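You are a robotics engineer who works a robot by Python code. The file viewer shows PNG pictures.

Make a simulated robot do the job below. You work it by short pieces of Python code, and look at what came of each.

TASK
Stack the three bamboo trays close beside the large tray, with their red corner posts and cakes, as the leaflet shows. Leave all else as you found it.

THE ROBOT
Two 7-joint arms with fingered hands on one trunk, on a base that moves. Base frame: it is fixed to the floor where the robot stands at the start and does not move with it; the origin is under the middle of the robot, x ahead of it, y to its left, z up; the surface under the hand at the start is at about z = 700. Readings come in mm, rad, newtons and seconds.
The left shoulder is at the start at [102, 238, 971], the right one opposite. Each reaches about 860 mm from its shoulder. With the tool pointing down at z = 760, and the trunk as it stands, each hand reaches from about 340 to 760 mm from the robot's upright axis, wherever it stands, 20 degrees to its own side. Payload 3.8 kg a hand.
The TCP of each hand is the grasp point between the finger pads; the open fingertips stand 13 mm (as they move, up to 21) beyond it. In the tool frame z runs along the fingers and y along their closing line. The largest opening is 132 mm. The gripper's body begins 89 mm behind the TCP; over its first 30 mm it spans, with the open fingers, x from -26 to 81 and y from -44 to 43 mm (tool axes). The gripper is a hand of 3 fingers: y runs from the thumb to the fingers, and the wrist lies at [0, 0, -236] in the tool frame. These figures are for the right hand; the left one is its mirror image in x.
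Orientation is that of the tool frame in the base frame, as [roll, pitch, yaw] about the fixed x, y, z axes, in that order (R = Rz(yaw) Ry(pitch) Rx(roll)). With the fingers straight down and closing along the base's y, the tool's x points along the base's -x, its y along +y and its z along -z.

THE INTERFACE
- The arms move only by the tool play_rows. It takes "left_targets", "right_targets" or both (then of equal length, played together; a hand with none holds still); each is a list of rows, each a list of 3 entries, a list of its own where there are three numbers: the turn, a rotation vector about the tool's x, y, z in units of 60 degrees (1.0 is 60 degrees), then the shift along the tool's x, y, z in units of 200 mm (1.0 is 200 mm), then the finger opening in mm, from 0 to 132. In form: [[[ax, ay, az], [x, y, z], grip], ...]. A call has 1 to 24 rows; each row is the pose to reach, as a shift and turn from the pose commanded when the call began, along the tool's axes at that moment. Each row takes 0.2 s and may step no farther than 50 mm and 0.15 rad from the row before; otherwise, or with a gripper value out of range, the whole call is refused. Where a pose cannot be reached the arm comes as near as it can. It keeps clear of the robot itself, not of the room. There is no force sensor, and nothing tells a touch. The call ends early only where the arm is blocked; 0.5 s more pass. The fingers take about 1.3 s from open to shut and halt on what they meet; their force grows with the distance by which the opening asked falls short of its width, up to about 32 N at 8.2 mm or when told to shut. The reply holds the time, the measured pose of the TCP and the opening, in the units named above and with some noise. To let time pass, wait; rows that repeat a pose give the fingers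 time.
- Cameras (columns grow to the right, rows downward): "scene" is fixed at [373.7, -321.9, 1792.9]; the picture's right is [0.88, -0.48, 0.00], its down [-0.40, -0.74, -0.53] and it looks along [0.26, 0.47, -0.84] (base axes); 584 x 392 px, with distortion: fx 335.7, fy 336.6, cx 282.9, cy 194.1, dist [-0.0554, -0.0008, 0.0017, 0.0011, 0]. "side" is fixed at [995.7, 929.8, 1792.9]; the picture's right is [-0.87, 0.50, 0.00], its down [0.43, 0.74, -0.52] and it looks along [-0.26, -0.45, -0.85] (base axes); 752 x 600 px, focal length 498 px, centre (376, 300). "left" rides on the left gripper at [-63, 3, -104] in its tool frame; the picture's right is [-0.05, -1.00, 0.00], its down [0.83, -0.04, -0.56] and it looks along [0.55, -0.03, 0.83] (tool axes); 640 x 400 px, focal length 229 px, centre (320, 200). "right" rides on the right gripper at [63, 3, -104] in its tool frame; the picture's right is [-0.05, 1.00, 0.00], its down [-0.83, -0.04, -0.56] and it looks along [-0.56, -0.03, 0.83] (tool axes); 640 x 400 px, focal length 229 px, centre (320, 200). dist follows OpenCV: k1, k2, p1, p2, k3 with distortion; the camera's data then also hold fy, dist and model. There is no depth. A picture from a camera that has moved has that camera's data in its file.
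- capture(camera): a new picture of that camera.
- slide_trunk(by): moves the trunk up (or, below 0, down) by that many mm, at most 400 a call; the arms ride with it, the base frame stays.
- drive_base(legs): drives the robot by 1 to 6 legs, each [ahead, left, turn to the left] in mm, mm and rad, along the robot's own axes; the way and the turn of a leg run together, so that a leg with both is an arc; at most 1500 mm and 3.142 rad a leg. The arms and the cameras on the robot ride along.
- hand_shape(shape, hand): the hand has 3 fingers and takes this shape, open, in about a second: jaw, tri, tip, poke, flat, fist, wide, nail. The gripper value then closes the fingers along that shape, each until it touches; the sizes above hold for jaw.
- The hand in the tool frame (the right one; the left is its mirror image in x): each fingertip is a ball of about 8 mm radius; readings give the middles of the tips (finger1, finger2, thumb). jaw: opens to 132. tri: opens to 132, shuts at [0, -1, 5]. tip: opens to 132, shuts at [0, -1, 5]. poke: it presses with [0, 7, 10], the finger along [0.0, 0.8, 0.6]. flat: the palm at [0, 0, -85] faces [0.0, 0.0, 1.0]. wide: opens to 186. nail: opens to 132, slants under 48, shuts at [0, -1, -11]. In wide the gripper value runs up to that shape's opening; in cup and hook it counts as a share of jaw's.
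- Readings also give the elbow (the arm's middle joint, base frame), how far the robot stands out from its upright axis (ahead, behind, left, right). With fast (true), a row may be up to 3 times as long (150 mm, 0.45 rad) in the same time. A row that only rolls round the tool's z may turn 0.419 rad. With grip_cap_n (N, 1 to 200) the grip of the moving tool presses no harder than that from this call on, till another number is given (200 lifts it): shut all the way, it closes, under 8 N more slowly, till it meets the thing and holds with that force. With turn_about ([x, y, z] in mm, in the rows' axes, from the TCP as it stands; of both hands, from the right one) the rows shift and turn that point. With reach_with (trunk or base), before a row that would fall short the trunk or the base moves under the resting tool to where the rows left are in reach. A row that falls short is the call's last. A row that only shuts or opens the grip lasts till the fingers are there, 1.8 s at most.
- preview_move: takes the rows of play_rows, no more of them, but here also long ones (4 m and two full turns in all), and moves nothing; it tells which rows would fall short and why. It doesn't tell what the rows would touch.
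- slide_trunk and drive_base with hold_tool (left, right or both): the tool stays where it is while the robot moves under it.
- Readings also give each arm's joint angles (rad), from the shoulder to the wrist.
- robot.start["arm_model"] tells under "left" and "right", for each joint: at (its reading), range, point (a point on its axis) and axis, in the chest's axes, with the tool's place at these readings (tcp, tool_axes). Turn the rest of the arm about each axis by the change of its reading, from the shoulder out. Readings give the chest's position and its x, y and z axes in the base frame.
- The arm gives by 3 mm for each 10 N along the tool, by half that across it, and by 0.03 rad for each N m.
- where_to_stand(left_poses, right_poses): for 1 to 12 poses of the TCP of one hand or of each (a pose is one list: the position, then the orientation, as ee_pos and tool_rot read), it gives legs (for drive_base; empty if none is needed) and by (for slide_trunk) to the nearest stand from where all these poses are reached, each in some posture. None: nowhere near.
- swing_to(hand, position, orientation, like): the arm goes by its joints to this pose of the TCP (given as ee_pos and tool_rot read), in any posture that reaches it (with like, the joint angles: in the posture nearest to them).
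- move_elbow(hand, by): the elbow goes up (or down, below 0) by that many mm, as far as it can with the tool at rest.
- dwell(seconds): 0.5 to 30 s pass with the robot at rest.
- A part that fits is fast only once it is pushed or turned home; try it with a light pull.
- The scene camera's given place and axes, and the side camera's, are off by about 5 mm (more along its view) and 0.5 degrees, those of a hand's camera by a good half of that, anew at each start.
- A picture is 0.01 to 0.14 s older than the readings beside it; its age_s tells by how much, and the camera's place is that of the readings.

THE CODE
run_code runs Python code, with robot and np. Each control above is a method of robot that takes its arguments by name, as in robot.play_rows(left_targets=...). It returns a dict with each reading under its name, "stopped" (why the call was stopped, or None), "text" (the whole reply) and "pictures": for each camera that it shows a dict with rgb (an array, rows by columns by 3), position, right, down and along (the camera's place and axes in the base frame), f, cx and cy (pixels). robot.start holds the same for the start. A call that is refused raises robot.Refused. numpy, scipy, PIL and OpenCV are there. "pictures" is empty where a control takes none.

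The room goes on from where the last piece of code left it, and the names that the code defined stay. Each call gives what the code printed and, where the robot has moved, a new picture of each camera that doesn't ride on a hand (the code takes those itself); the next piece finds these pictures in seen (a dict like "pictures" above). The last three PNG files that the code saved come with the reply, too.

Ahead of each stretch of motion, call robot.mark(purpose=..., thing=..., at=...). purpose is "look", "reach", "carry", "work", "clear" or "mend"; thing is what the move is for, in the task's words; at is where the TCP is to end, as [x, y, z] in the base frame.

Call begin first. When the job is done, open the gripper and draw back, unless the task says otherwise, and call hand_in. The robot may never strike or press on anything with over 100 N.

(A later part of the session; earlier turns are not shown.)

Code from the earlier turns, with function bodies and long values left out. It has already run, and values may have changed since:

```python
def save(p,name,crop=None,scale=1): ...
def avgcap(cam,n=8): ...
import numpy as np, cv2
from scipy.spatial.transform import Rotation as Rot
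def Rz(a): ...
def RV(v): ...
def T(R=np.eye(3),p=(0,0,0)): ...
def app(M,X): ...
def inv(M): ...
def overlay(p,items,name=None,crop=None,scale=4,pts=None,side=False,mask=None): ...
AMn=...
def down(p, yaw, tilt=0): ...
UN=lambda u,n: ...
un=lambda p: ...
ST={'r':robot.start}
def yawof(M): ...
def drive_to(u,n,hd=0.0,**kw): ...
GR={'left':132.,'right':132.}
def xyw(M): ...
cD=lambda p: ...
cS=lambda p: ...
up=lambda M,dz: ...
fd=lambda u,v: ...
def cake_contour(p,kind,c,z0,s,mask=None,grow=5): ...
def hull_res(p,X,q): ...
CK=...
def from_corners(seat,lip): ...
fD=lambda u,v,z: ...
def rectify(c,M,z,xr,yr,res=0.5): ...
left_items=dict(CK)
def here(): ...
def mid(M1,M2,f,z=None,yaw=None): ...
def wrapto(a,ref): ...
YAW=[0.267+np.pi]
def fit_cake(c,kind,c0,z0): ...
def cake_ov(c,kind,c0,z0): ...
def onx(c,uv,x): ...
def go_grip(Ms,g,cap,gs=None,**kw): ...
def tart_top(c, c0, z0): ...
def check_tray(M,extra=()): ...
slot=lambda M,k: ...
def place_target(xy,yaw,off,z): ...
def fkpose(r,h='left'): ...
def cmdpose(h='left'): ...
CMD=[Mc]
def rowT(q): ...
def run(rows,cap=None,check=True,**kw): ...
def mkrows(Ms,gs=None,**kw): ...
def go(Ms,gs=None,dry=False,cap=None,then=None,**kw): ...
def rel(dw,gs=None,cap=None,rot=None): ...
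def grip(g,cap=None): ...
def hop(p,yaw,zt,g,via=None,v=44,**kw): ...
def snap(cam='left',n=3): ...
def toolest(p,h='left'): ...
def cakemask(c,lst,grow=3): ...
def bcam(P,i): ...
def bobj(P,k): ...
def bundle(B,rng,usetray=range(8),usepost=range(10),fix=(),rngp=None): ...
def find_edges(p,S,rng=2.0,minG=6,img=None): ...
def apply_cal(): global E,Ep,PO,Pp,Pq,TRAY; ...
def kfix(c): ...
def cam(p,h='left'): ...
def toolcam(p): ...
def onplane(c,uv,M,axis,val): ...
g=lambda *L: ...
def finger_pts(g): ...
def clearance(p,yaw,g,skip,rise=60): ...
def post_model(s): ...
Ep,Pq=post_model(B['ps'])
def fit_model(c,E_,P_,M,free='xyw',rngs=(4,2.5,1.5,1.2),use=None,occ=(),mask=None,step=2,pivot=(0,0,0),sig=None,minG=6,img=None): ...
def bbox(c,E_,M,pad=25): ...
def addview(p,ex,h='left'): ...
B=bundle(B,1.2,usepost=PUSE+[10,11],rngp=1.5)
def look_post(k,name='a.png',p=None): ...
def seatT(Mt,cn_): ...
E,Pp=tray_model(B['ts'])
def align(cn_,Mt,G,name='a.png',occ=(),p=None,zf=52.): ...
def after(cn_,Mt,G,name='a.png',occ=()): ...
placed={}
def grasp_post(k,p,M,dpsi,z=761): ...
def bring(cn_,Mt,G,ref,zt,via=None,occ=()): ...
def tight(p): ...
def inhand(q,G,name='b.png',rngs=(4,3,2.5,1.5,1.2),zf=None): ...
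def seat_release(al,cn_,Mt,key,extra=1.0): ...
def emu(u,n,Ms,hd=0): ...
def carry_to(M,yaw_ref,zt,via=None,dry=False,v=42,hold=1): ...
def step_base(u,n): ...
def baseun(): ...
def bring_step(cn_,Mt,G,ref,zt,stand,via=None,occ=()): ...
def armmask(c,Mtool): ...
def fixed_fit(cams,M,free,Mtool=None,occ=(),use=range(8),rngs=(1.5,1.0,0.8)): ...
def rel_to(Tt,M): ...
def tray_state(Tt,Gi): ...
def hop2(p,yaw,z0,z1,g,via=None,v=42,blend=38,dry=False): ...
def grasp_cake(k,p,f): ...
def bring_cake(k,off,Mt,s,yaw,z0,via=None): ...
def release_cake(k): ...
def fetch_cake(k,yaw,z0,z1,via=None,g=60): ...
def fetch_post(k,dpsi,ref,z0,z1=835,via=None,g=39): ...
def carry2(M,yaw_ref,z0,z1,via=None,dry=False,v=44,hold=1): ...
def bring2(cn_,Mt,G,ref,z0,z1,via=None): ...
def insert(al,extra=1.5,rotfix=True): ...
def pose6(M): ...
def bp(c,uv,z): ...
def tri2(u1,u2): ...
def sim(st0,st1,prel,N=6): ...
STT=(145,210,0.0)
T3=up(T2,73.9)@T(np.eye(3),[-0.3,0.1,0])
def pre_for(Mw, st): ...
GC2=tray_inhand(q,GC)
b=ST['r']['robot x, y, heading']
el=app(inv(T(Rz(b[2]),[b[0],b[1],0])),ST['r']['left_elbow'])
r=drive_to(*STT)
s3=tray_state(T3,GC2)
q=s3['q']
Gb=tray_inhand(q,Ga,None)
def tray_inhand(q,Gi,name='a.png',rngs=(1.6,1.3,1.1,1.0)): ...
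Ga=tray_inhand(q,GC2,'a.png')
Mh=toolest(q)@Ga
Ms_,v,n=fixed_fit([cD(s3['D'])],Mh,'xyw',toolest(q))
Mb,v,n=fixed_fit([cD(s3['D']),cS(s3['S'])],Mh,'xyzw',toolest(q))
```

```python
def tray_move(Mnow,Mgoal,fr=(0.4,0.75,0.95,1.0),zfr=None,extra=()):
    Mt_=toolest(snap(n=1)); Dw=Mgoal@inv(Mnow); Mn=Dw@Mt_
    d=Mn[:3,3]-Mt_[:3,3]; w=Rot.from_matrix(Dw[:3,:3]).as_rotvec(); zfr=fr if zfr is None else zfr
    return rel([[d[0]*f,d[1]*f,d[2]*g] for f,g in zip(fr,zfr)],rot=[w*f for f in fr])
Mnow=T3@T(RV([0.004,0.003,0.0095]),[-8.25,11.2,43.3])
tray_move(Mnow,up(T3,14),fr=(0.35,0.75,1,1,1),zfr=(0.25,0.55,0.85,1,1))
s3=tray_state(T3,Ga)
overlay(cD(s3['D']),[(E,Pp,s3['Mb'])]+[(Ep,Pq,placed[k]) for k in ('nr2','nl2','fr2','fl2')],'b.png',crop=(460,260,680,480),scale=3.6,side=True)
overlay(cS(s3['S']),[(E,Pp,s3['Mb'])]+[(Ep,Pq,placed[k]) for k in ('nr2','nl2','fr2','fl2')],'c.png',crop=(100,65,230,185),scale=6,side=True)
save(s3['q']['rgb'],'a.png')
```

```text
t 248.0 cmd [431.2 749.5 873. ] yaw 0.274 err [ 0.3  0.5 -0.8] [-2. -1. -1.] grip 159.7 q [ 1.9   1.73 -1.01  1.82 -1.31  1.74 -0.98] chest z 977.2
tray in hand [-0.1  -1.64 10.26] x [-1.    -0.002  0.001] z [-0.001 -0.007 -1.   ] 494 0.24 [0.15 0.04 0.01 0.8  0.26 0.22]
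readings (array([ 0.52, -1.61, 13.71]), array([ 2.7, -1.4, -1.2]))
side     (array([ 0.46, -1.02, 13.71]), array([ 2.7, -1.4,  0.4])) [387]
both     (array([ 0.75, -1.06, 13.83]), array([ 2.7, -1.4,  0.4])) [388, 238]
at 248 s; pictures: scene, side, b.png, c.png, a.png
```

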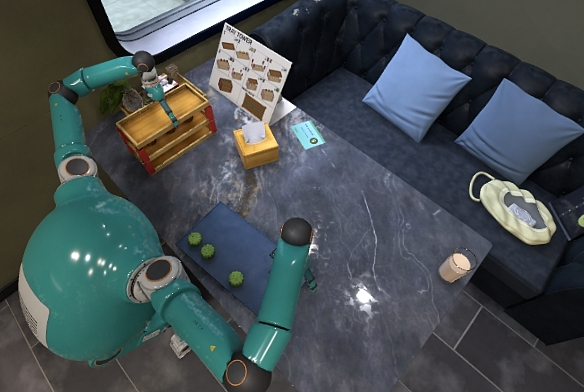

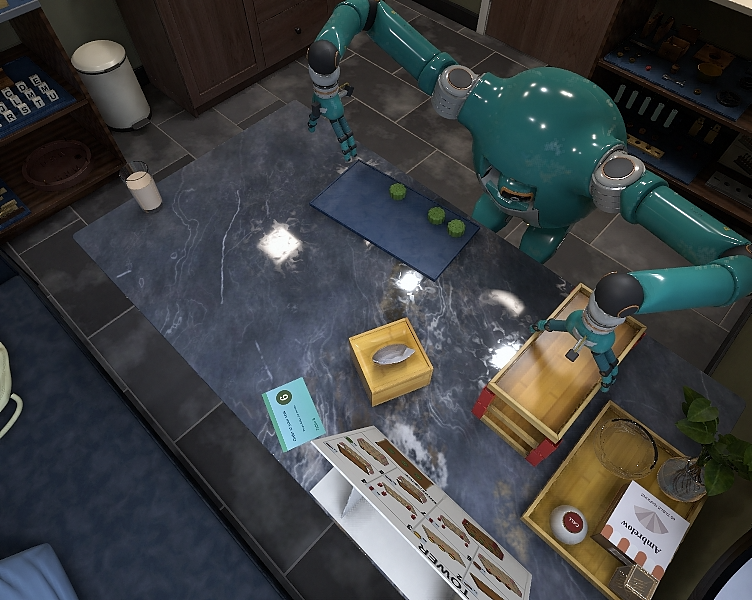

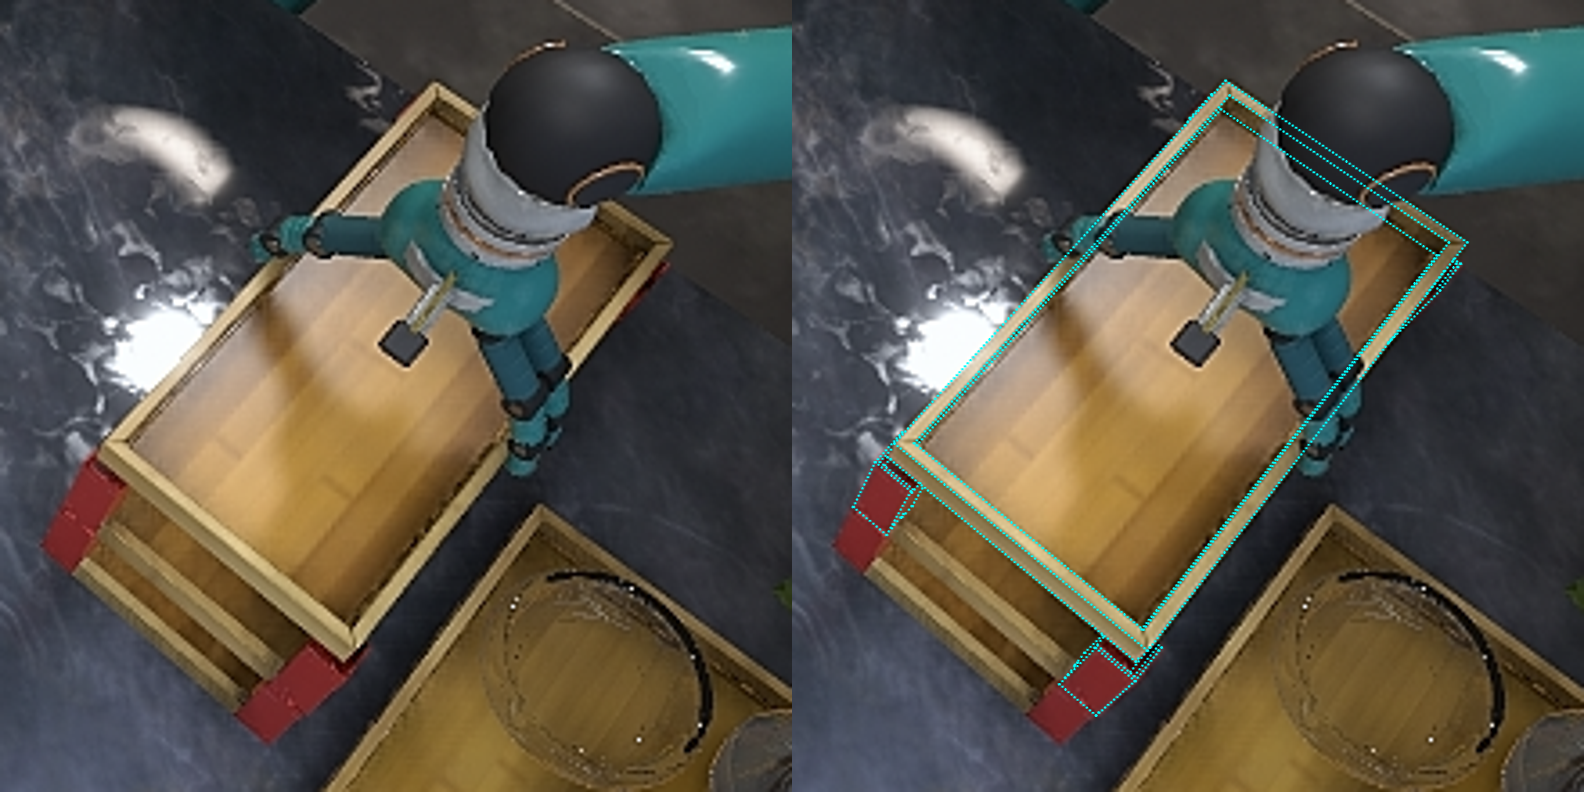

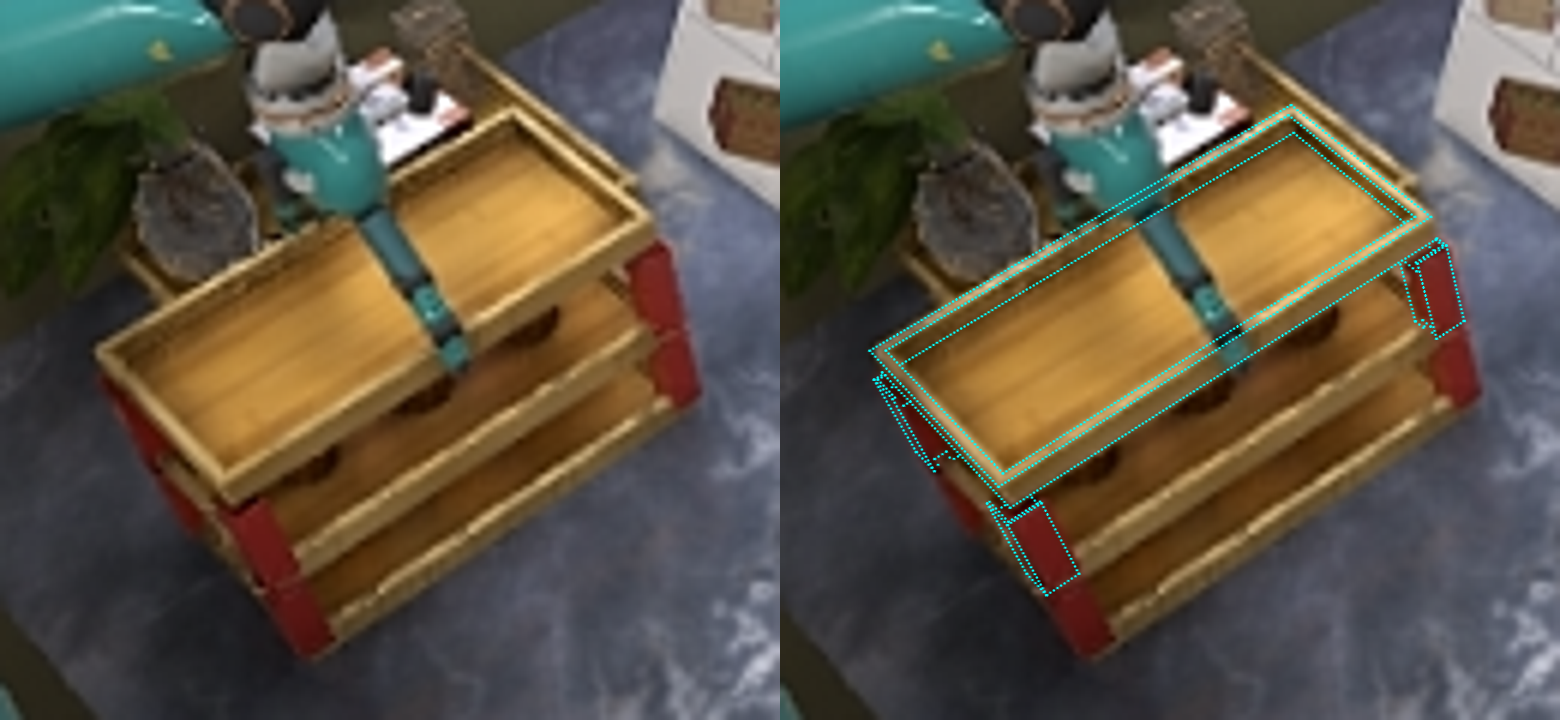

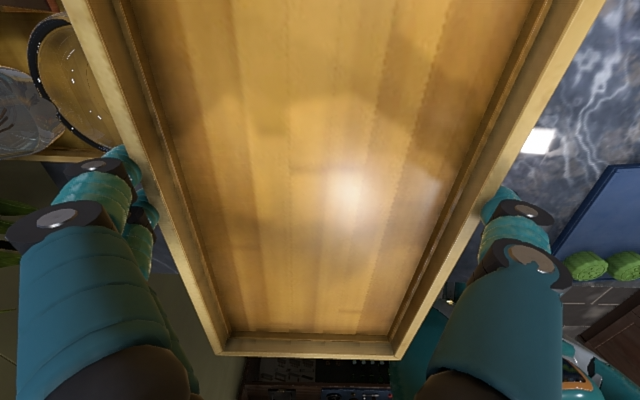

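```python
Mnow=T3@T(RV([0.001,-0.001,0.0]),[0.6,-1.1,13.8])
tray_move(Mnow,up(T3,-0.6),fr=(1,1,1,1,1,1),zfr=(0.15,0.35,0.6,0.82,1,1))
s4=tray_state(T3,s3['G'])
overlay(cD(s4['D']),[(E,Pp,s4['Mb'])]+[(Ep,Pq,placed[k]) for k in ('nr2','nl2','fr2','fl2')],'b.png',crop=(460,260,680,480),scale=3.6,side=True)
overlay(cS(s4['S']),[(E,Pp,s4['Mb'])]+[(Ep,Pq,placed[k]) for k in ('nr2','nl2','fr2','fl2')],'c.png',crop=(100,65,230,185),scale=6,side=True)
overlay(toolcam(s4['q']),[(E,Pp,s4['G'])],'a.png',scale=2.3)
```

```text
t 249.3 cmd [430.4 750.4 858.6] yaw 0.274 err [ 1.4 -0.9  0.9] [ 2. -3. -1.] grip 159.7 q [ 1.86  1.74 -1.02  1.84 -1.32  1.7  -0.99] chest z 977.2
tray in hand [ 0.04 -1.55 10.19] x [-1.    -0.002  0.004] z [-0.004 -0.006 -1.   ] 509 0.26 [0.15 0.04 0.01 0.8  0.26 0.22]
readings (array([ 0.06, -1.25,  0.47]), array([ 3.7, -1.3, -1.3]))
side     (array([-0.2 , -0.17,  0.48]), array([ 3.7, -1.3,  0.3])) [379]
both     (array([-0.08, -0.21,  0.34]), array([ 3.7, -1.3,  0.2])) [383, 232]
at 249 s; pictures: scene, side, b.png, c.png, a.png
```

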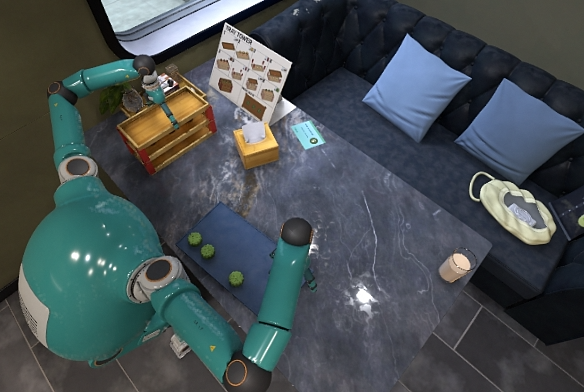

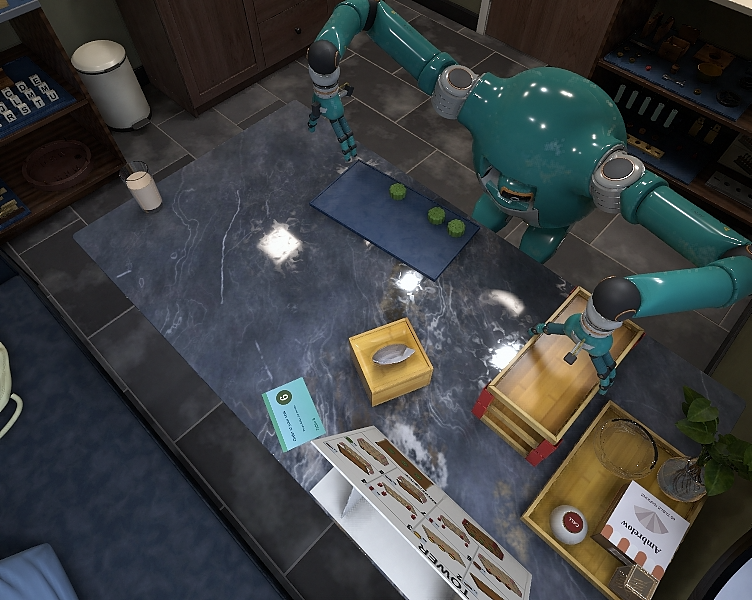

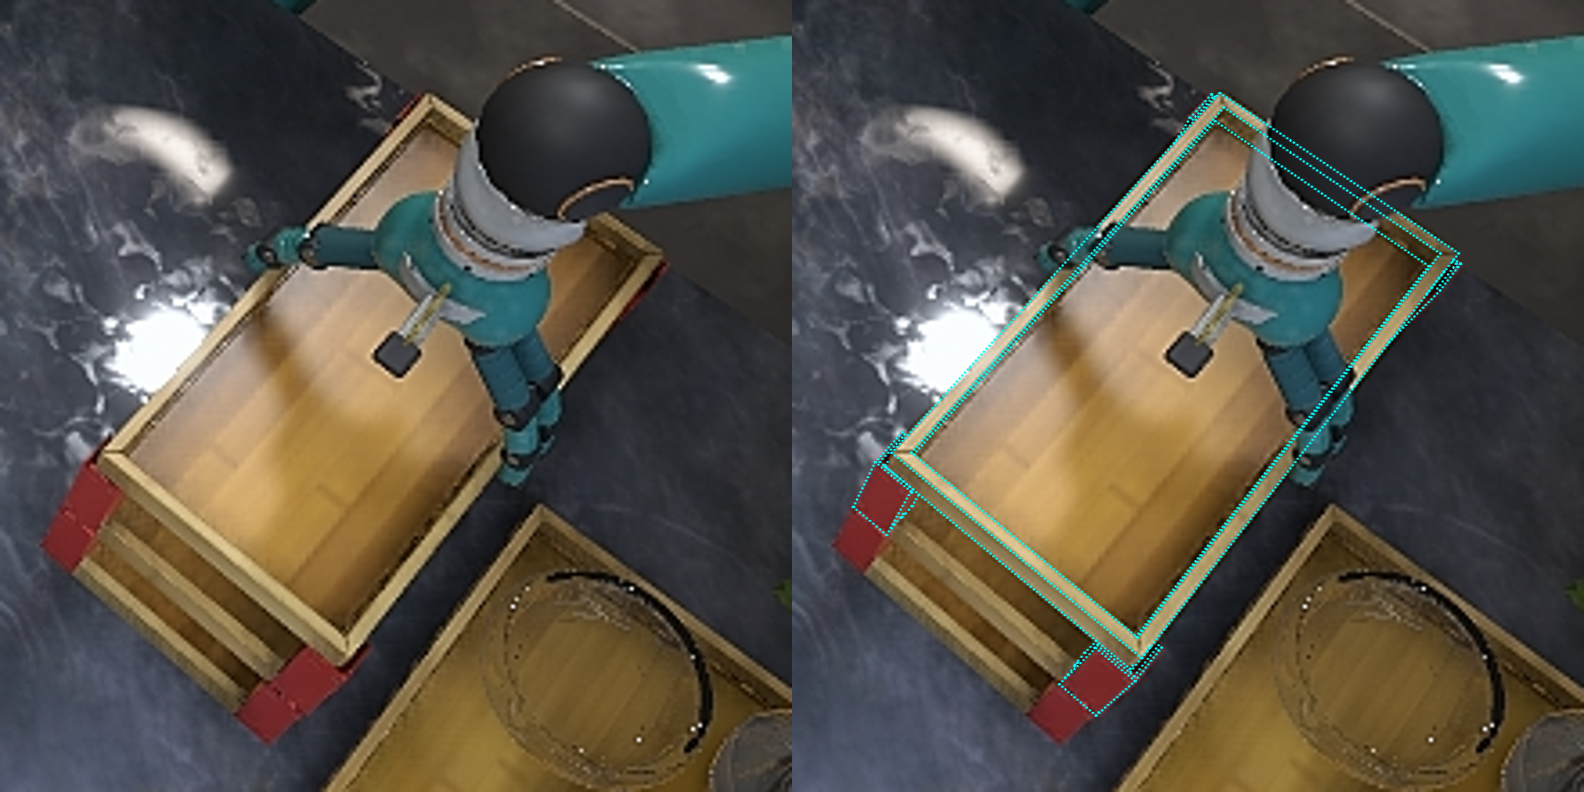

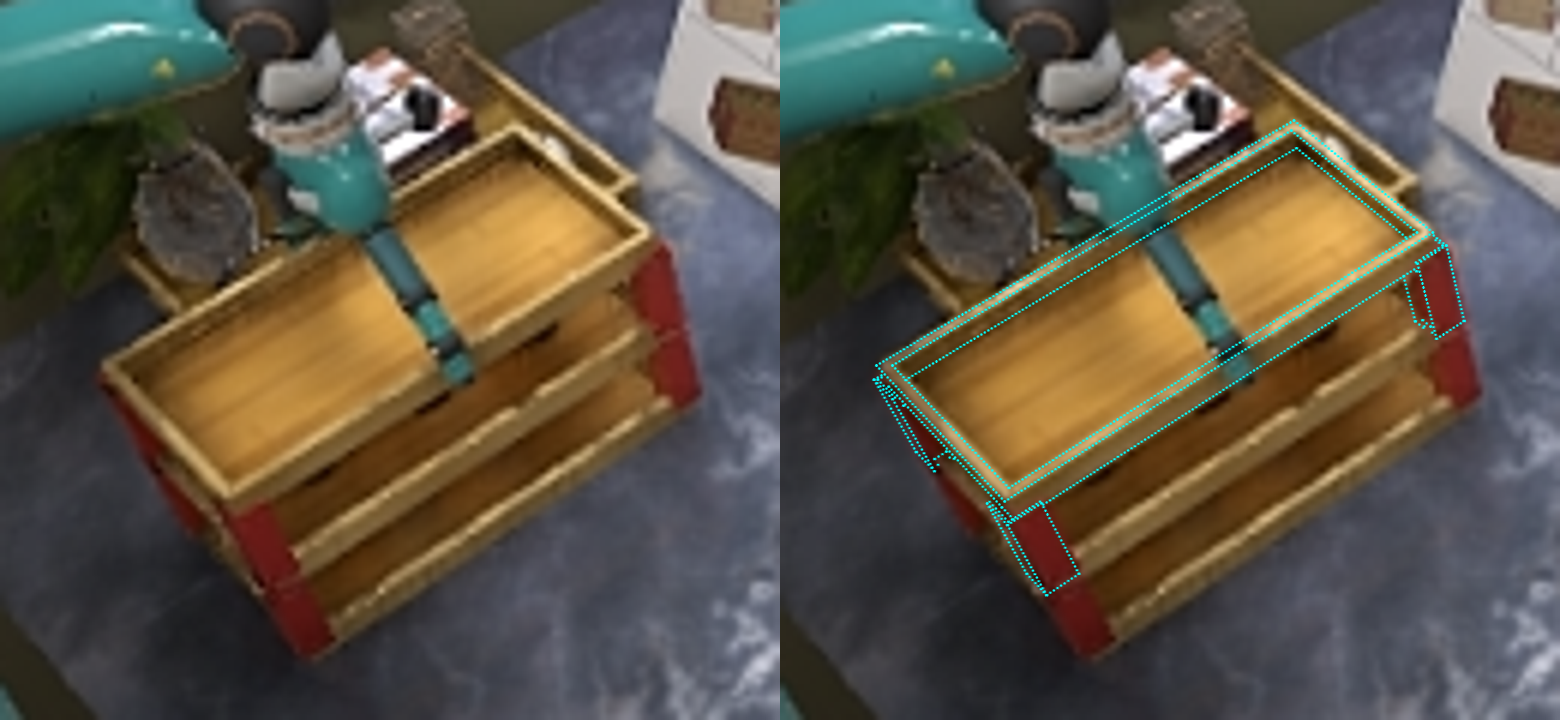

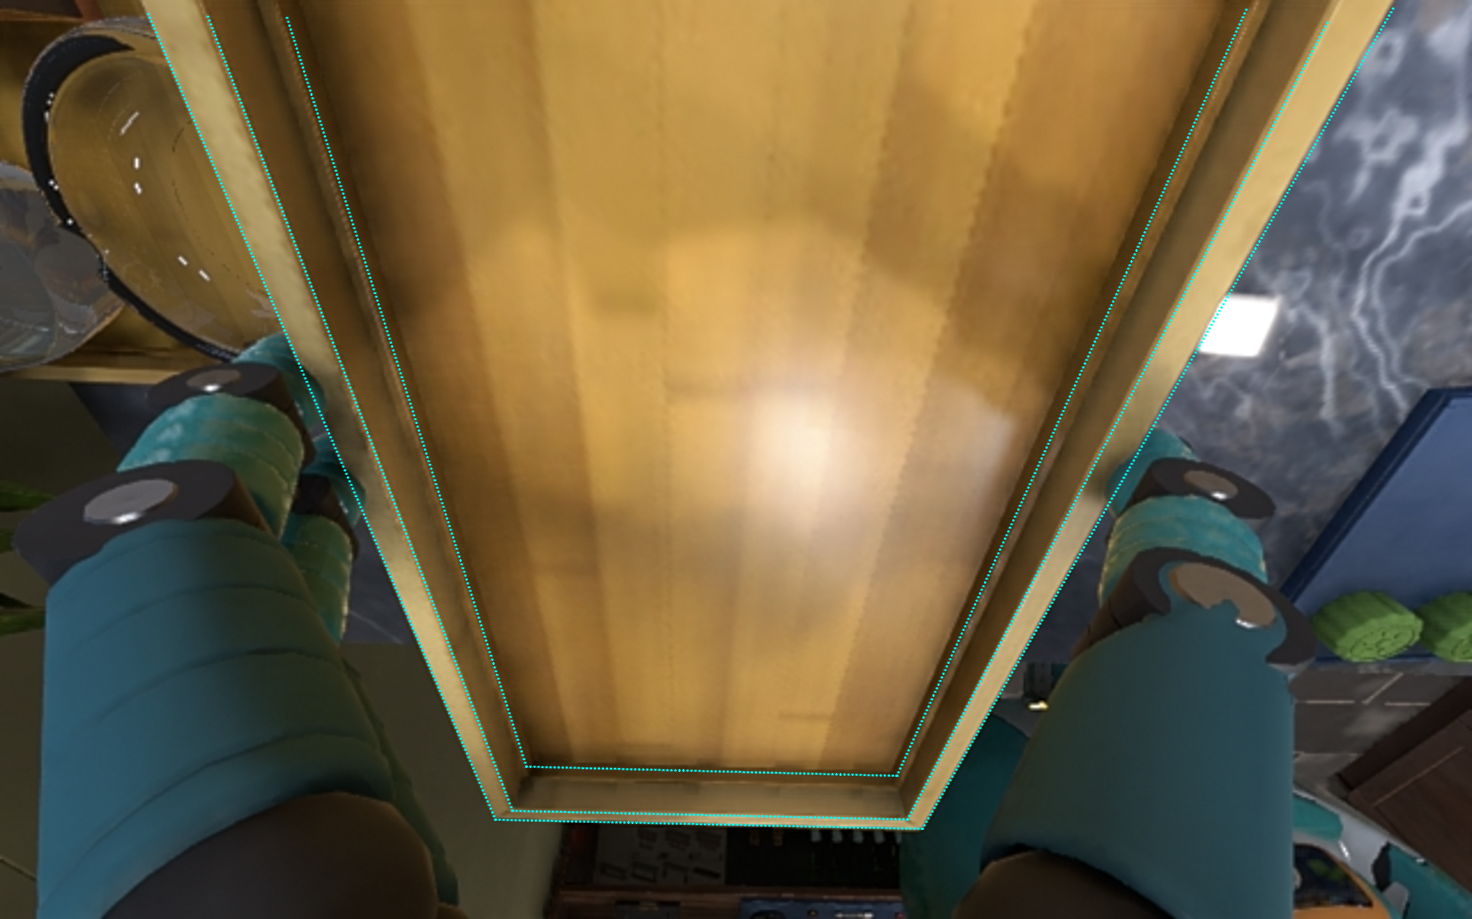

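```python
robot.mark(purpose='clear',thing='third bamboo tray',at=[float(x) for x in CMD[0][:3,3]])
grip(180)
s5=tray_state(T3,s4['G'])
Mf,v,n=fixed_fit([cD(s5['D']),cS(s5['S'])],s5['Mb'],'xyzrpw',toolest(s5['q'])); print('6 dof',rel_to(T3,Mf),n)
print(CK)
for k in ('g1','g2','g3'):
    print(k,[(round(y,1),clearance(np.r_[left_items[k],723.5],y,60,k)[0]) for y in np.arange(-1.2,3.3,0.4)])
```

```text
t 250.5 cmd [430.4 750.4 858.6] yaw 0.274 err [ 1.5 -0.9  0.9] [ 1. -4.  1.] grip 180.4 q [ 1.86  1.74 -1.02  1.83 -1.32  1.7  -0.99] chest z 977.2
tray in hand [ 0.11 -1.58 10.24] x [-1.    -0.003  0.004] z [-0.004 -0.009 -1.   ] 564 0.27 [0.15 0.04 0.01 0.8  0.25 0.21]
readings (array([ 0.05, -1.31,  0.42]), array([ 5.4, -1.4, -0.5]))
side     (array([-0.14, -0.14,  0.42]), array([ 5.4, -1.4,  0.4])) [390]
both     (array([ 0.01, -0.18,  0.31]), array([ 5.4, -1.4,  0.3])) [389, 234]
6 dof (array([ 0.25, -0.16,  0.39]), array([ 6.4, -4. ,  0.2])) [389, 234]
{'y1': array([479.84 , 185.125]), 'y2': array([398.024, 135.783]), 'y3': array([504.381,  -1.142]), 'b1': array([445.928, 277.786]), 'b2': array([493.911,  82.783]), 'b3': array([584.51 , -17.823]), 'g1': array([345.924, 263.382]), 'g2': array([368.291, 197.816]), 'g3': array([413.73 ,  63.491])}
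g1 [(np.float64(-1.2), 37.8), (np.float64(-0.8), 30.0), (np.float64(-0.4), 13.5), (np.float64(0.0), -0.7), (np.float64(0.4), -4.8), (np.float64(0.8), 3.7), (np.float64(1.2), 19.3), (np.float64(1.6), 35.7), (np.float64(2.0), 32.3), (np.float64(2.4), 15.9), (np.float64(2.8), -0.3), (np.float64(3.2), -7.1)]
g2 [(np.float64(-1.2), 34.6), (np.float64(-0.8), 18.4), (np.float64(-0.4), 1.7), (np.float64(0.0), -7.0), (np.float64(0.4), -5.4), (np.float64(0.8), -5.4), (np.float64(1.2), 7.4), (np.float64(1.6), 24.5), (np.float64(2.0), 40.0), (np.float64(2.4), 27.6), (np.float64(2.8), 11.1), (np.float64(3.2), -2.1)]
g3 [(np.float64(-1.2), 100.7), (np.float64(-0.8), 82.8), (np.float64(-0.4), 67.8), (np.float64(0.0), 60.5), (np.float64(0.4), 61.5), (np.float64(0.8), 62.0), (np.float64(1.2), 72.6), (np.float64(1.6), 89.4), (np.float64(2.0), 106.9), (np.float64(2.4), 92.3), (np.float64(2.8), 75.6), (np.float64(3.2), 64.0)]
at 251 s; pictures: scene, side
```

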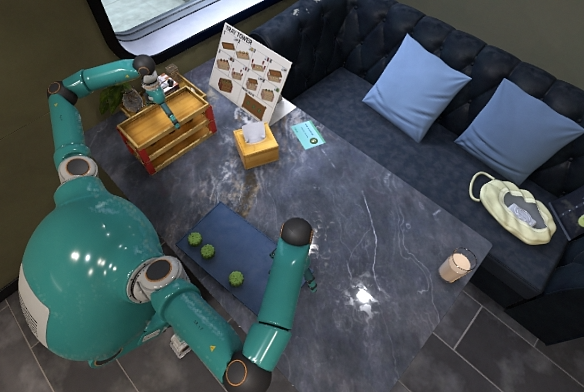

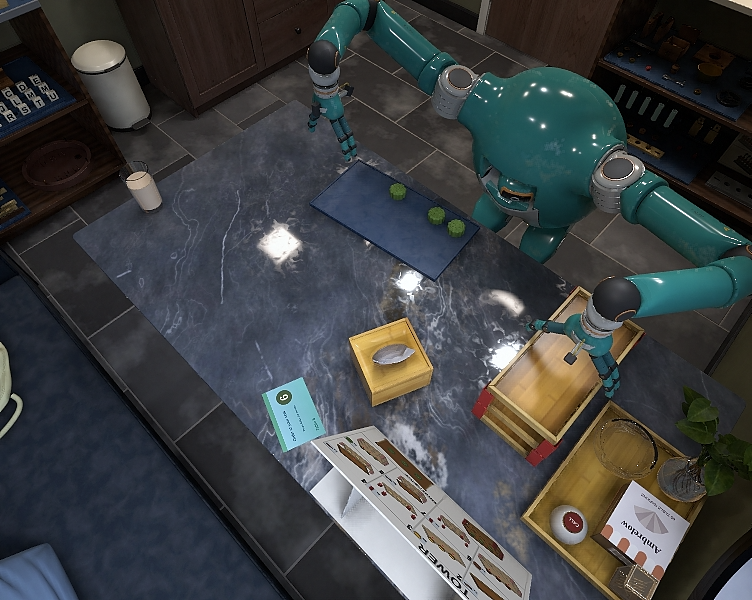

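```python
T3=T3@T(np.eye(3),[0,-0.4,0.2]); print(xyw(T3))
hop2(np.r_[CK['g1'],785],1.4,915,825,60,via=[np.r_[UN(545,400),905]],blend=35,dry=True)
b=baseun()
print(emu(b[0],b[1],[down(np.r_[CK[k],z],y) for k,y in (('g1',1.4),('g2',1.2),('g3',1.0)) for z in (723.5,825)],0.013))
print(emu(b[0],b[1],[down(np.r_[slot(T3,s),z],1.4) for s in (-1,0,1) for z in (868,918)],0.013))
print(AMn['left']['rg'])
def direct(M):
    D=inv(CMD[0])@M; return robot.preview_move(left_targets=[[[float(x) for x in Rot.from_matrix(D[:3,:3]).as_rotvec()/(np.pi/3)],[float(x) for x in D[:3,3]/200],60.]])['text'].split('\n')[0]
for k,y in (('g1',1.4),('g2',1.2),('g3',1.0)): print(k,direct(down(np.r_[CK[k],723.5],y)))
```

```text
[431.138 749.212 848.811   0.273]
16 rows fast False left hand would fall short: row 14 (row 14: the arm would meet the robot's body; short by 17.0 mm and 0.035 rad; another posture of the arm reaches the last pose; with reach_with the robot looks for a place from which the rows are in reach)
left fingertips at the last pose, as now bent (base frame): [[252.0, 292.0, 795.0], [248.0, 268.0, 795.0], [444.0, 247.0, 798.0]]
[(334, np.float64(0.001), [2.03, 0.42, -1.31, 2.22, -1.67, 1.64, 1.78]), (346, np.float64(0.0), [2.26, 0.47, -1.14, 2.19, -1.36, 1.67, 1.78]), (397, np.float64(0.0), [2.09, 0.24, -1.32, 1.97, -1.67, 1.63, 1.52]), (407, np.float64(0.0), [2.29, 0.28, -1.16, 1.95, -1.41, 1.68, 1.52]), (531, np.float64(0.001), [2.21, -0.15, -1.3, 1.32, -1.66, 1.58, 1.08]), (538, np.float64(0.0), [2.42, -0.1, -1.17, 1.3, -1.49, 1.68, 1.07])]
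[(354, np.float64(0.001), [1.81, 2.05, -0.98, 2.14, -1.17, 1.61, 0.17]), (375, np.float64(0.0), [1.91, 2.01, -0.92, 2.06, -1.12, 1.78, 0.18]), (432, np.float64(0.0), [1.88, 1.75, -1.02, 1.82, -1.31, 1.73, 0.13]), (450, np.float64(0.0), [1.98, 1.71, -0.98, 1.75, -1.29, 1.87, 0.13]), (515, np.float64(0.0), [1.98, 1.47, -1.08, 1.42, -1.45, 1.8, -0.01]), (530, np.float64(0.0), [2.09, 1.44, -1.06, 1.34, -1.46, 1.92, -0.03])]
[[-1.152  2.967]
 [-0.401  2.566]
 [-2.566  2.566]
 [ 0.035  2.513]
 [-2.862  2.862]
 [-2.007  2.007]
 [-3.002  3.002]]
g1 every row is in reach
g2 every row is in reach
g3 every row is in reach
at 251 s; pictures: scene, side
```

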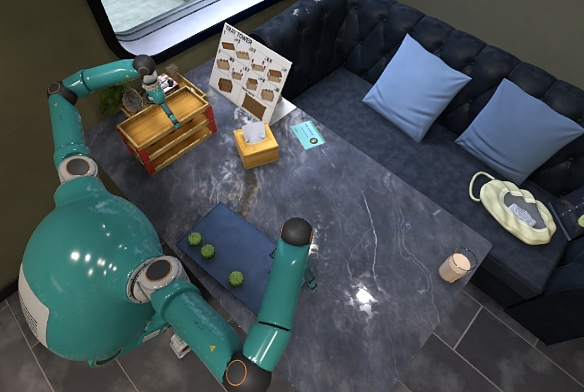

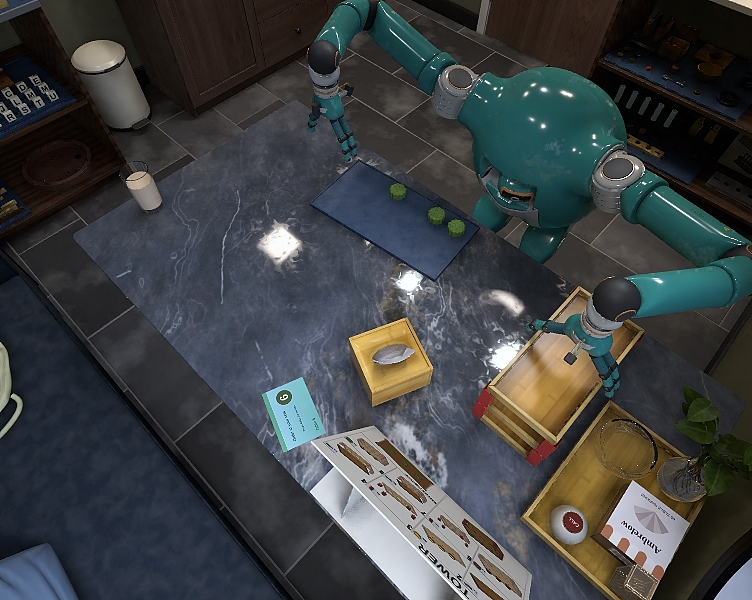

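```python
hop2(np.r_[CK['g3'],785],0.5,915,820,60,via=[np.r_[UN(560,400),905],np.r_[UN(500,150),855]],blend=35,dry=True)
print(ST['r']['right_ee_pos'],un(np.array(ST['r']['right_ee_pos'][:2])))
```

```text
20 rows fast False every row is in reach
left fingertips at the last pose, as now bent (base frame): [[378.0, 155.0, 795.0], [356.0, 144.0, 795.0], [461.0, -23.0, 798.0]]
[562.0, -49.8, 884.9] [ 527.36  -200.538]
at 251 s; pictures: scene, side
```

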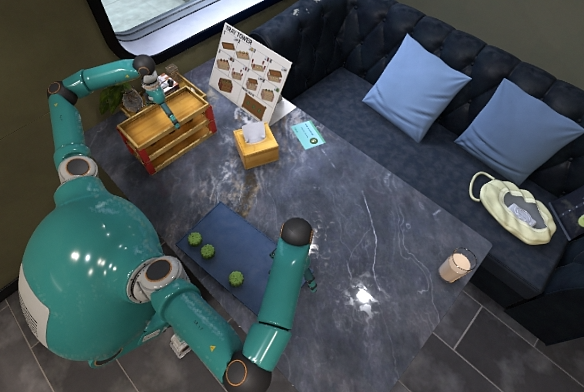

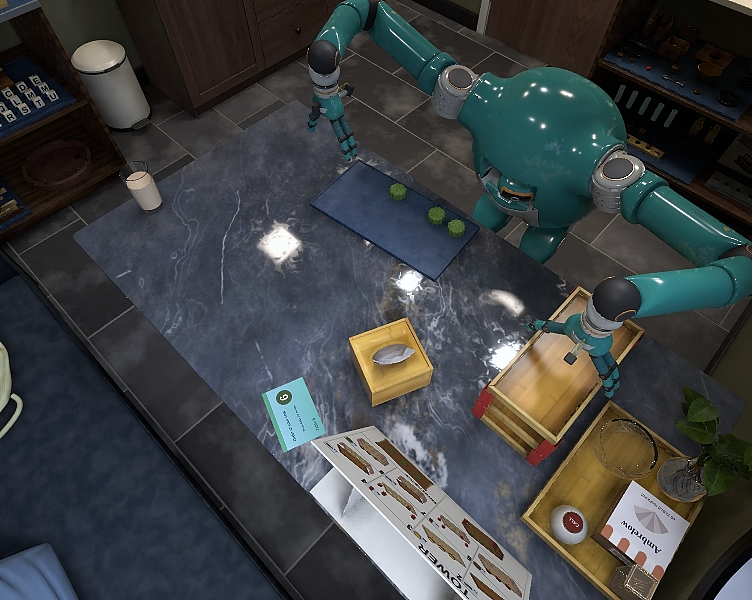

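```python
p,f=fetch_cake('g3',0.5,918,820,via=[np.r_[UN(560,400),908],np.r_[UN(500,150),855]])
D_=avgcap('side',6); S_=avgcap('scene',6)
Mf,v,n=fixed_fit([cD(D_),cS(S_)],T3,'xyzrpw',None); print('top tray, 6 dof',v,n)
overlay(cD(D_),[(E,Pp,T3)],'b.png',crop=(460,260,680,480),scale=3.6,side=True)
```

```text
t 255.1 cmd [413.7  63.5 785. ] yaw 0.500 err [ 1.7 -0.6  0.9] [ 1.  1. -0.] grip 59.9 q [ 2.44 -0.1  -1.31  1.3  -1.42  1.54  0.56] chest z 976.9
g3 (array([414.31,  64.35]), 200, 0.75) [413.73   63.491]
top tray, 6 dof [-0.13  0.2  -0.02  1.56 -1.17  0.25] [543, 277]
at 255 s; pictures: scene, side, a.png, b.png
```

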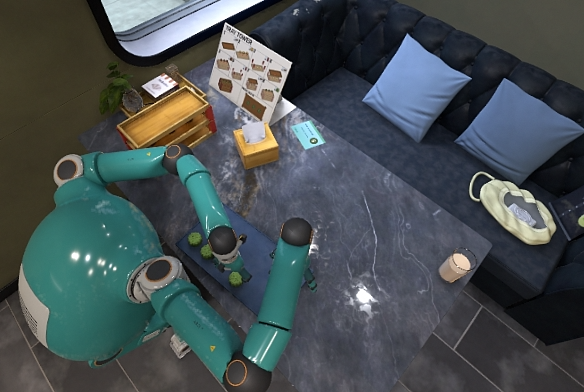

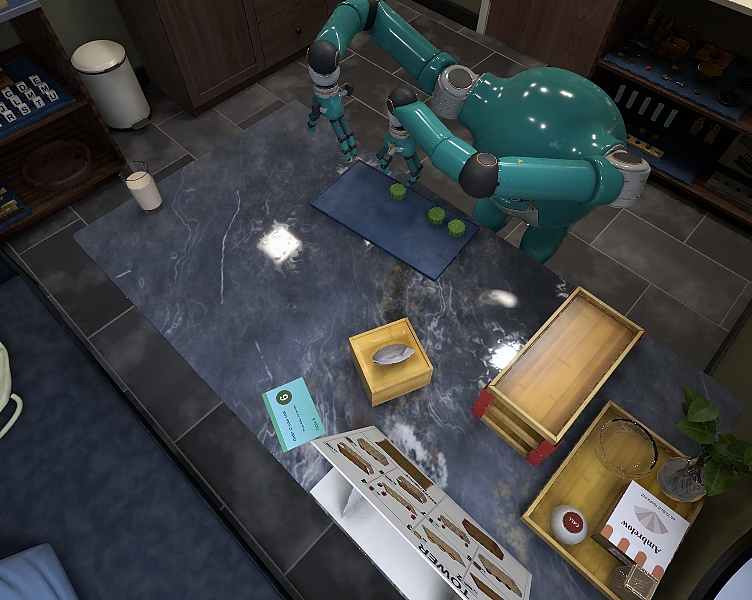

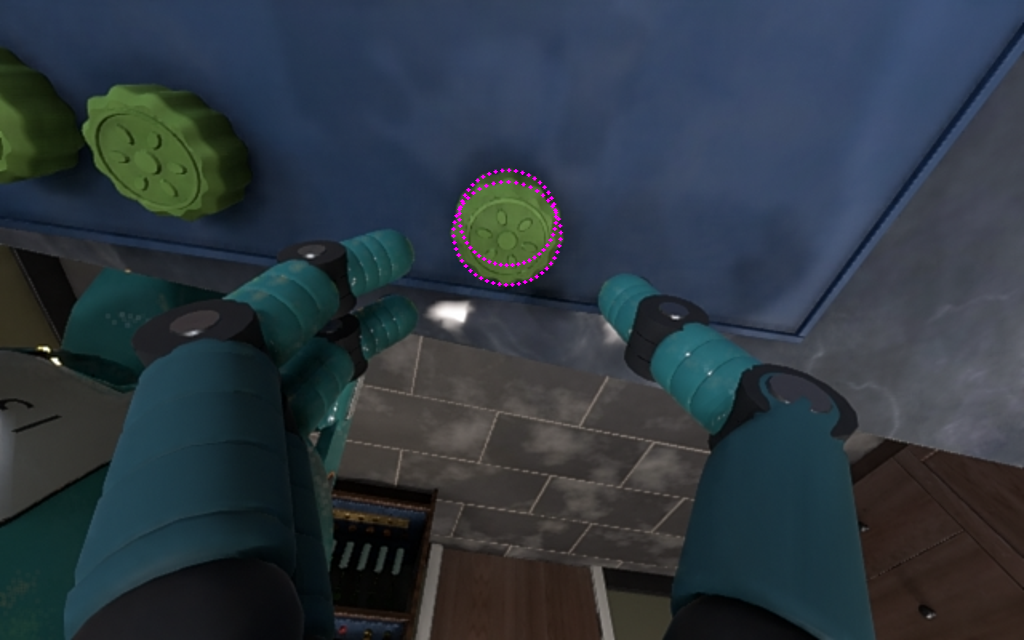

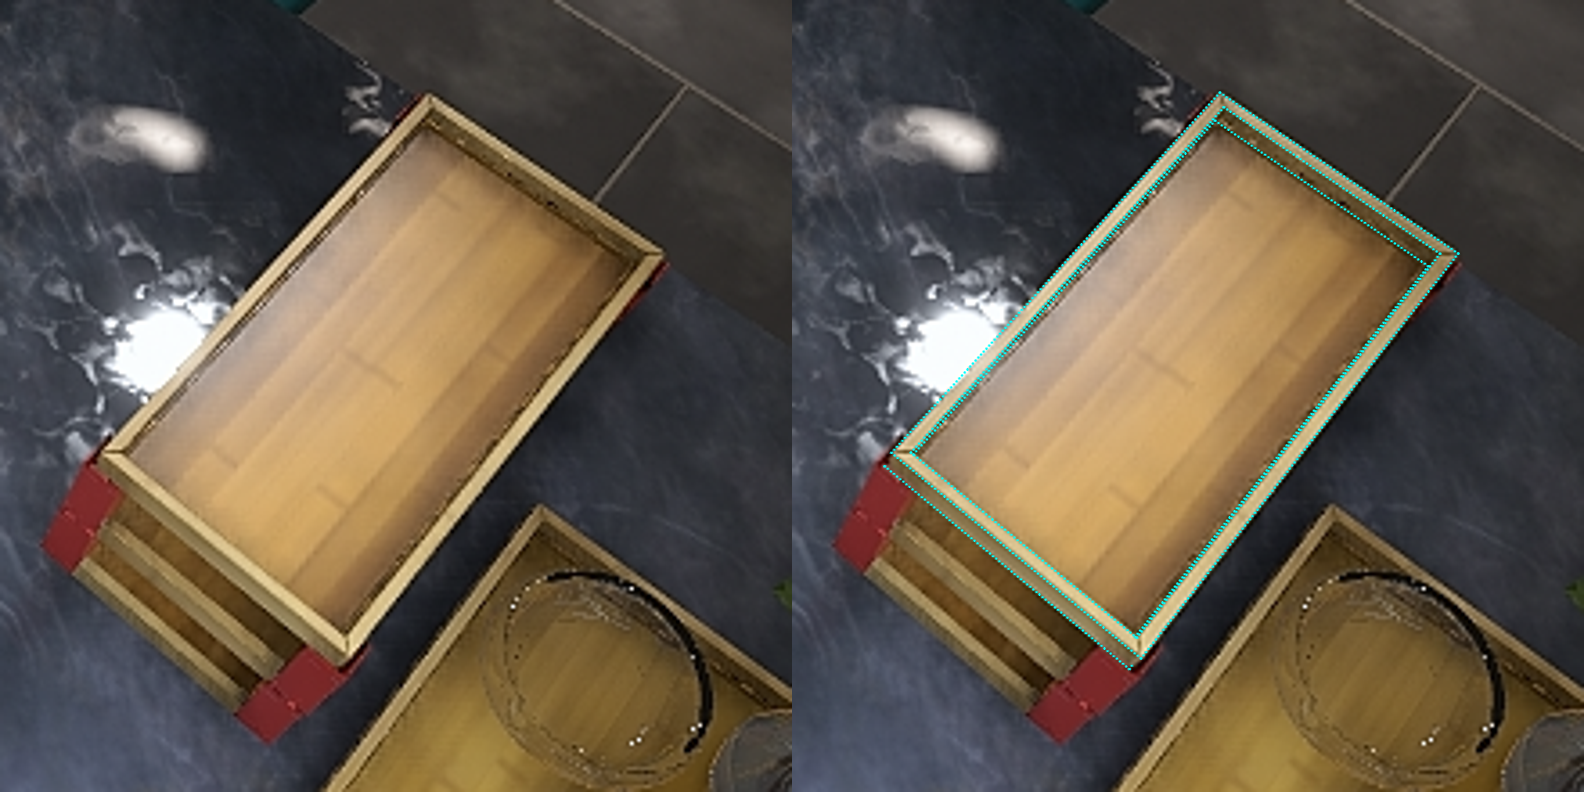

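```python
off=grasp_cake('g3',p,f)
q=bring_cake('g3',off,T3,1,0.9,795,via=[np.r_[UN(530,190),872],np.r_[UN(630,420),922]])
```

```text
t 257.3 cmd [413.4  64.7 723.5] yaw 0.500 err [-0.9 -0.4  0.9] [ 3.  2. -0.] grip 44.8 q [ 2.35 -0.13 -1.42  1.31 -1.5   1.45  0.58] chest z 976.9
cake in tool [-0.9  2.2 16. ] (138, 1.06)
t 262.1 cmd [520.9 771.9 868.5] yaw 0.900 err [-0.4  1.2 -0.2] [-1. -3.  2.] grip 43.8 q [ 2.03  1.46 -1.13  1.42 -1.43  1.78 -0.5 ] chest z 977.3
at 262 s; pictures: scene, side, b.png, c.png
```

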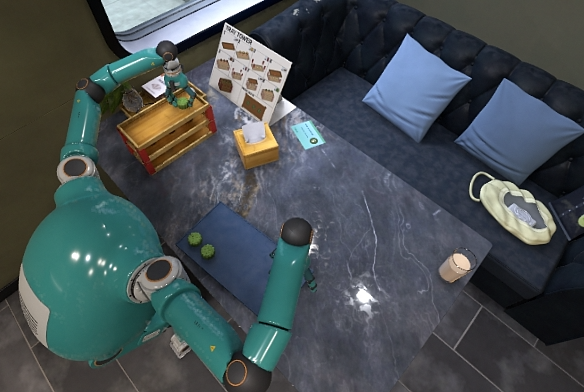

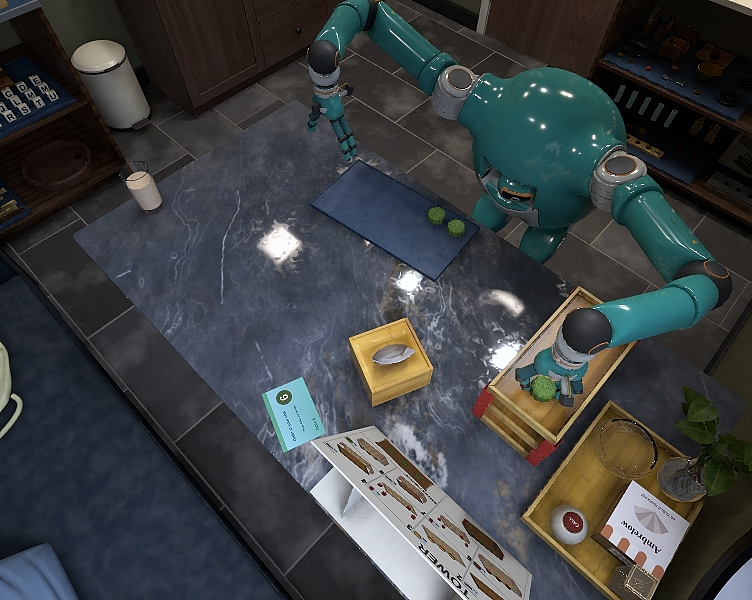

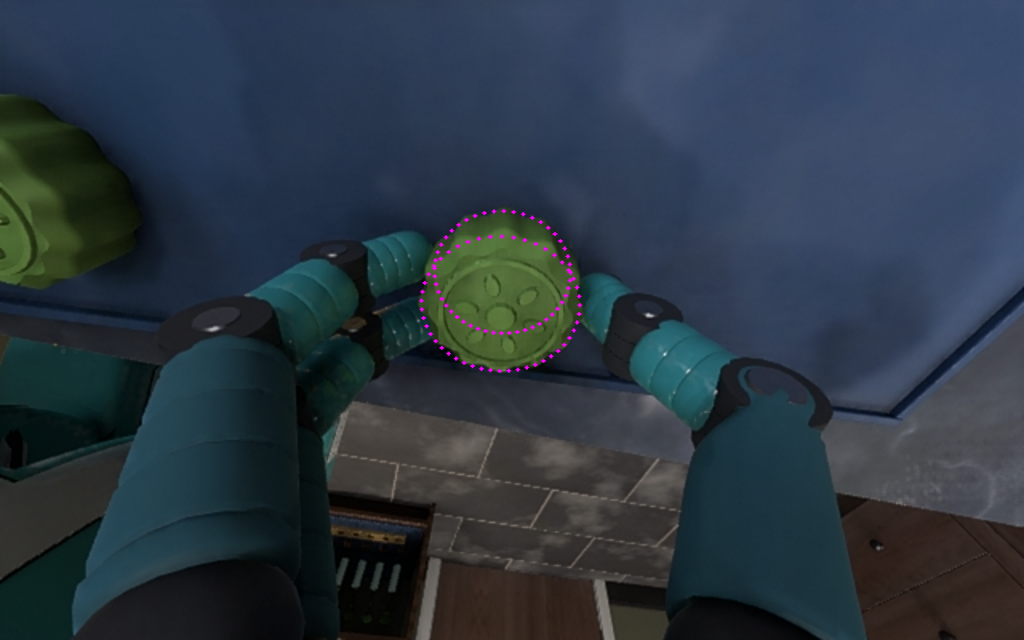

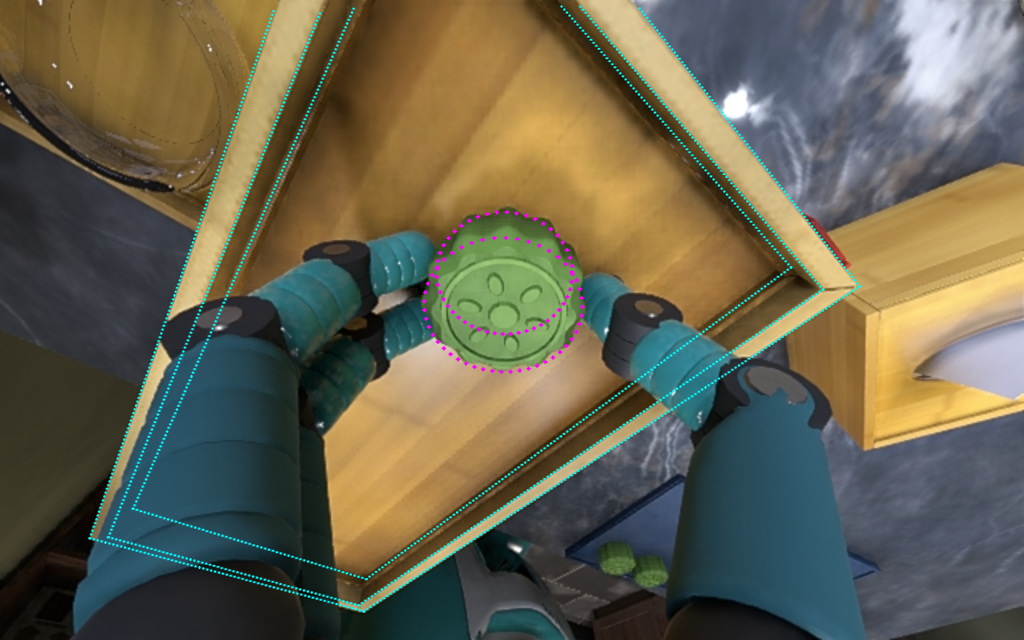

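```python
release_cake('g3')
hop2(np.r_[CK['g1'],785],1.45,922,822,60,via=[np.r_[UN(600,410),915]],blend=35,dry=True)
print(clearance(np.r_[left_items['g1'],723.5],1.45,60,'g1'))
```

```text
t 263.3 cmd [520.9 771.9 868.5] yaw 0.900 err [-0.3  0.9  0.3] [-1. -3.  2.] grip 59.8 q [ 2.03  1.46 -1.13  1.42 -1.43  1.78 -0.5 ] chest z 977.3
17 rows fast False every row is in reach
left fingertips at the last pose, as now bent (base frame): [[310.0, 280.0, 780.0], [307.0, 256.0, 780.0], [385.0, 259.0, 781.0]]
(29.7, 'g2')
at 263 s; pictures: scene, side
```

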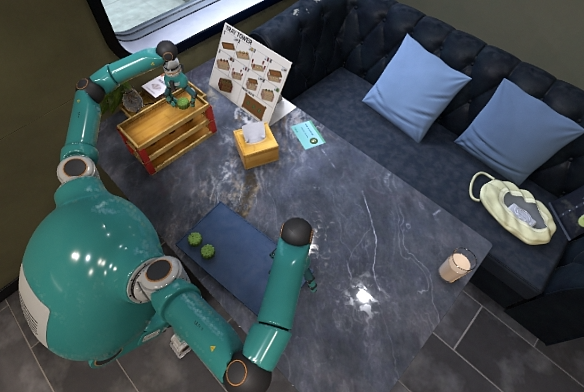

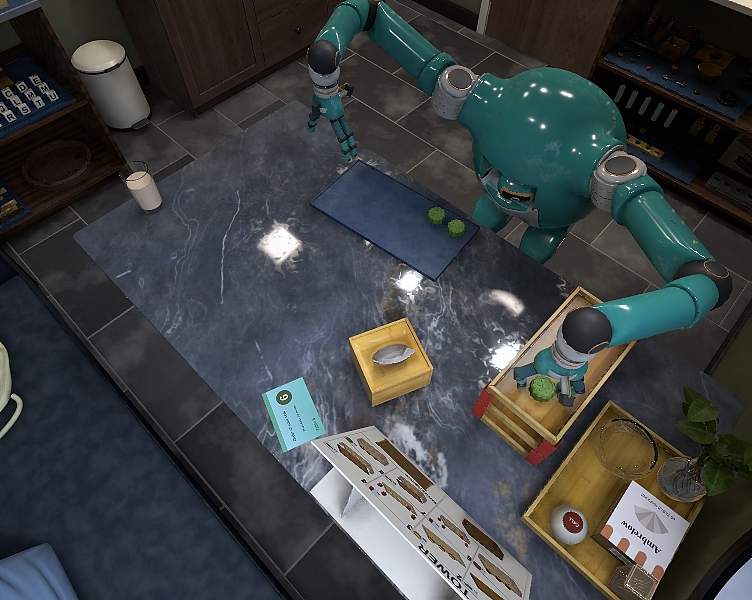

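```python
p,f=fetch_cake('g1',1.45,925,822,via=[np.r_[UN(600,410),915]])
off=grasp_cake('g1',p,f)
zf=T3[2,3]+B['ts'][2]-16.2; tg=place_target(slot(T3,0),1.2,off,zf+off[2]+0.2)
hop2(tg,1.2,795,zf+75,GR['left'],via=[np.r_[UN(545,400),915]],blend=35,dry=True)
```

```text
t 267.1 cmd [345.9 263.4 785. ] yaw 1.450 err [-0.8 -2.  -1.1] [-2.  3. -1.] grip 59.9 q [ 2.37  0.49 -1.36  2.21 -1.39  1.44  1.81] chest z 977.7
g1 (array([346.962, 263.779]), 136, 0.77) [345.924 263.382]
t 269.0 cmd [347.6 265.  723.5] yaw 1.450 err [0.2 0.7 0.4] [-2.  1. -1.] grip 43.5 q [ 2.28  0.46 -1.5   2.21 -1.56  1.36  1.83] chest z 977.3
cake in tool [ 1.8 -0.6 15.7] (90, 1.14)
17 rows fast False every row is in reach
left fingertips at the last pose, as now bent (base frame): [[409.0, 773.0, 863.0], [399.0, 751.0, 863.0], [461.0, 740.0, 864.0]]
at 269 s; pictures: scene, side, a.png, b.png
```

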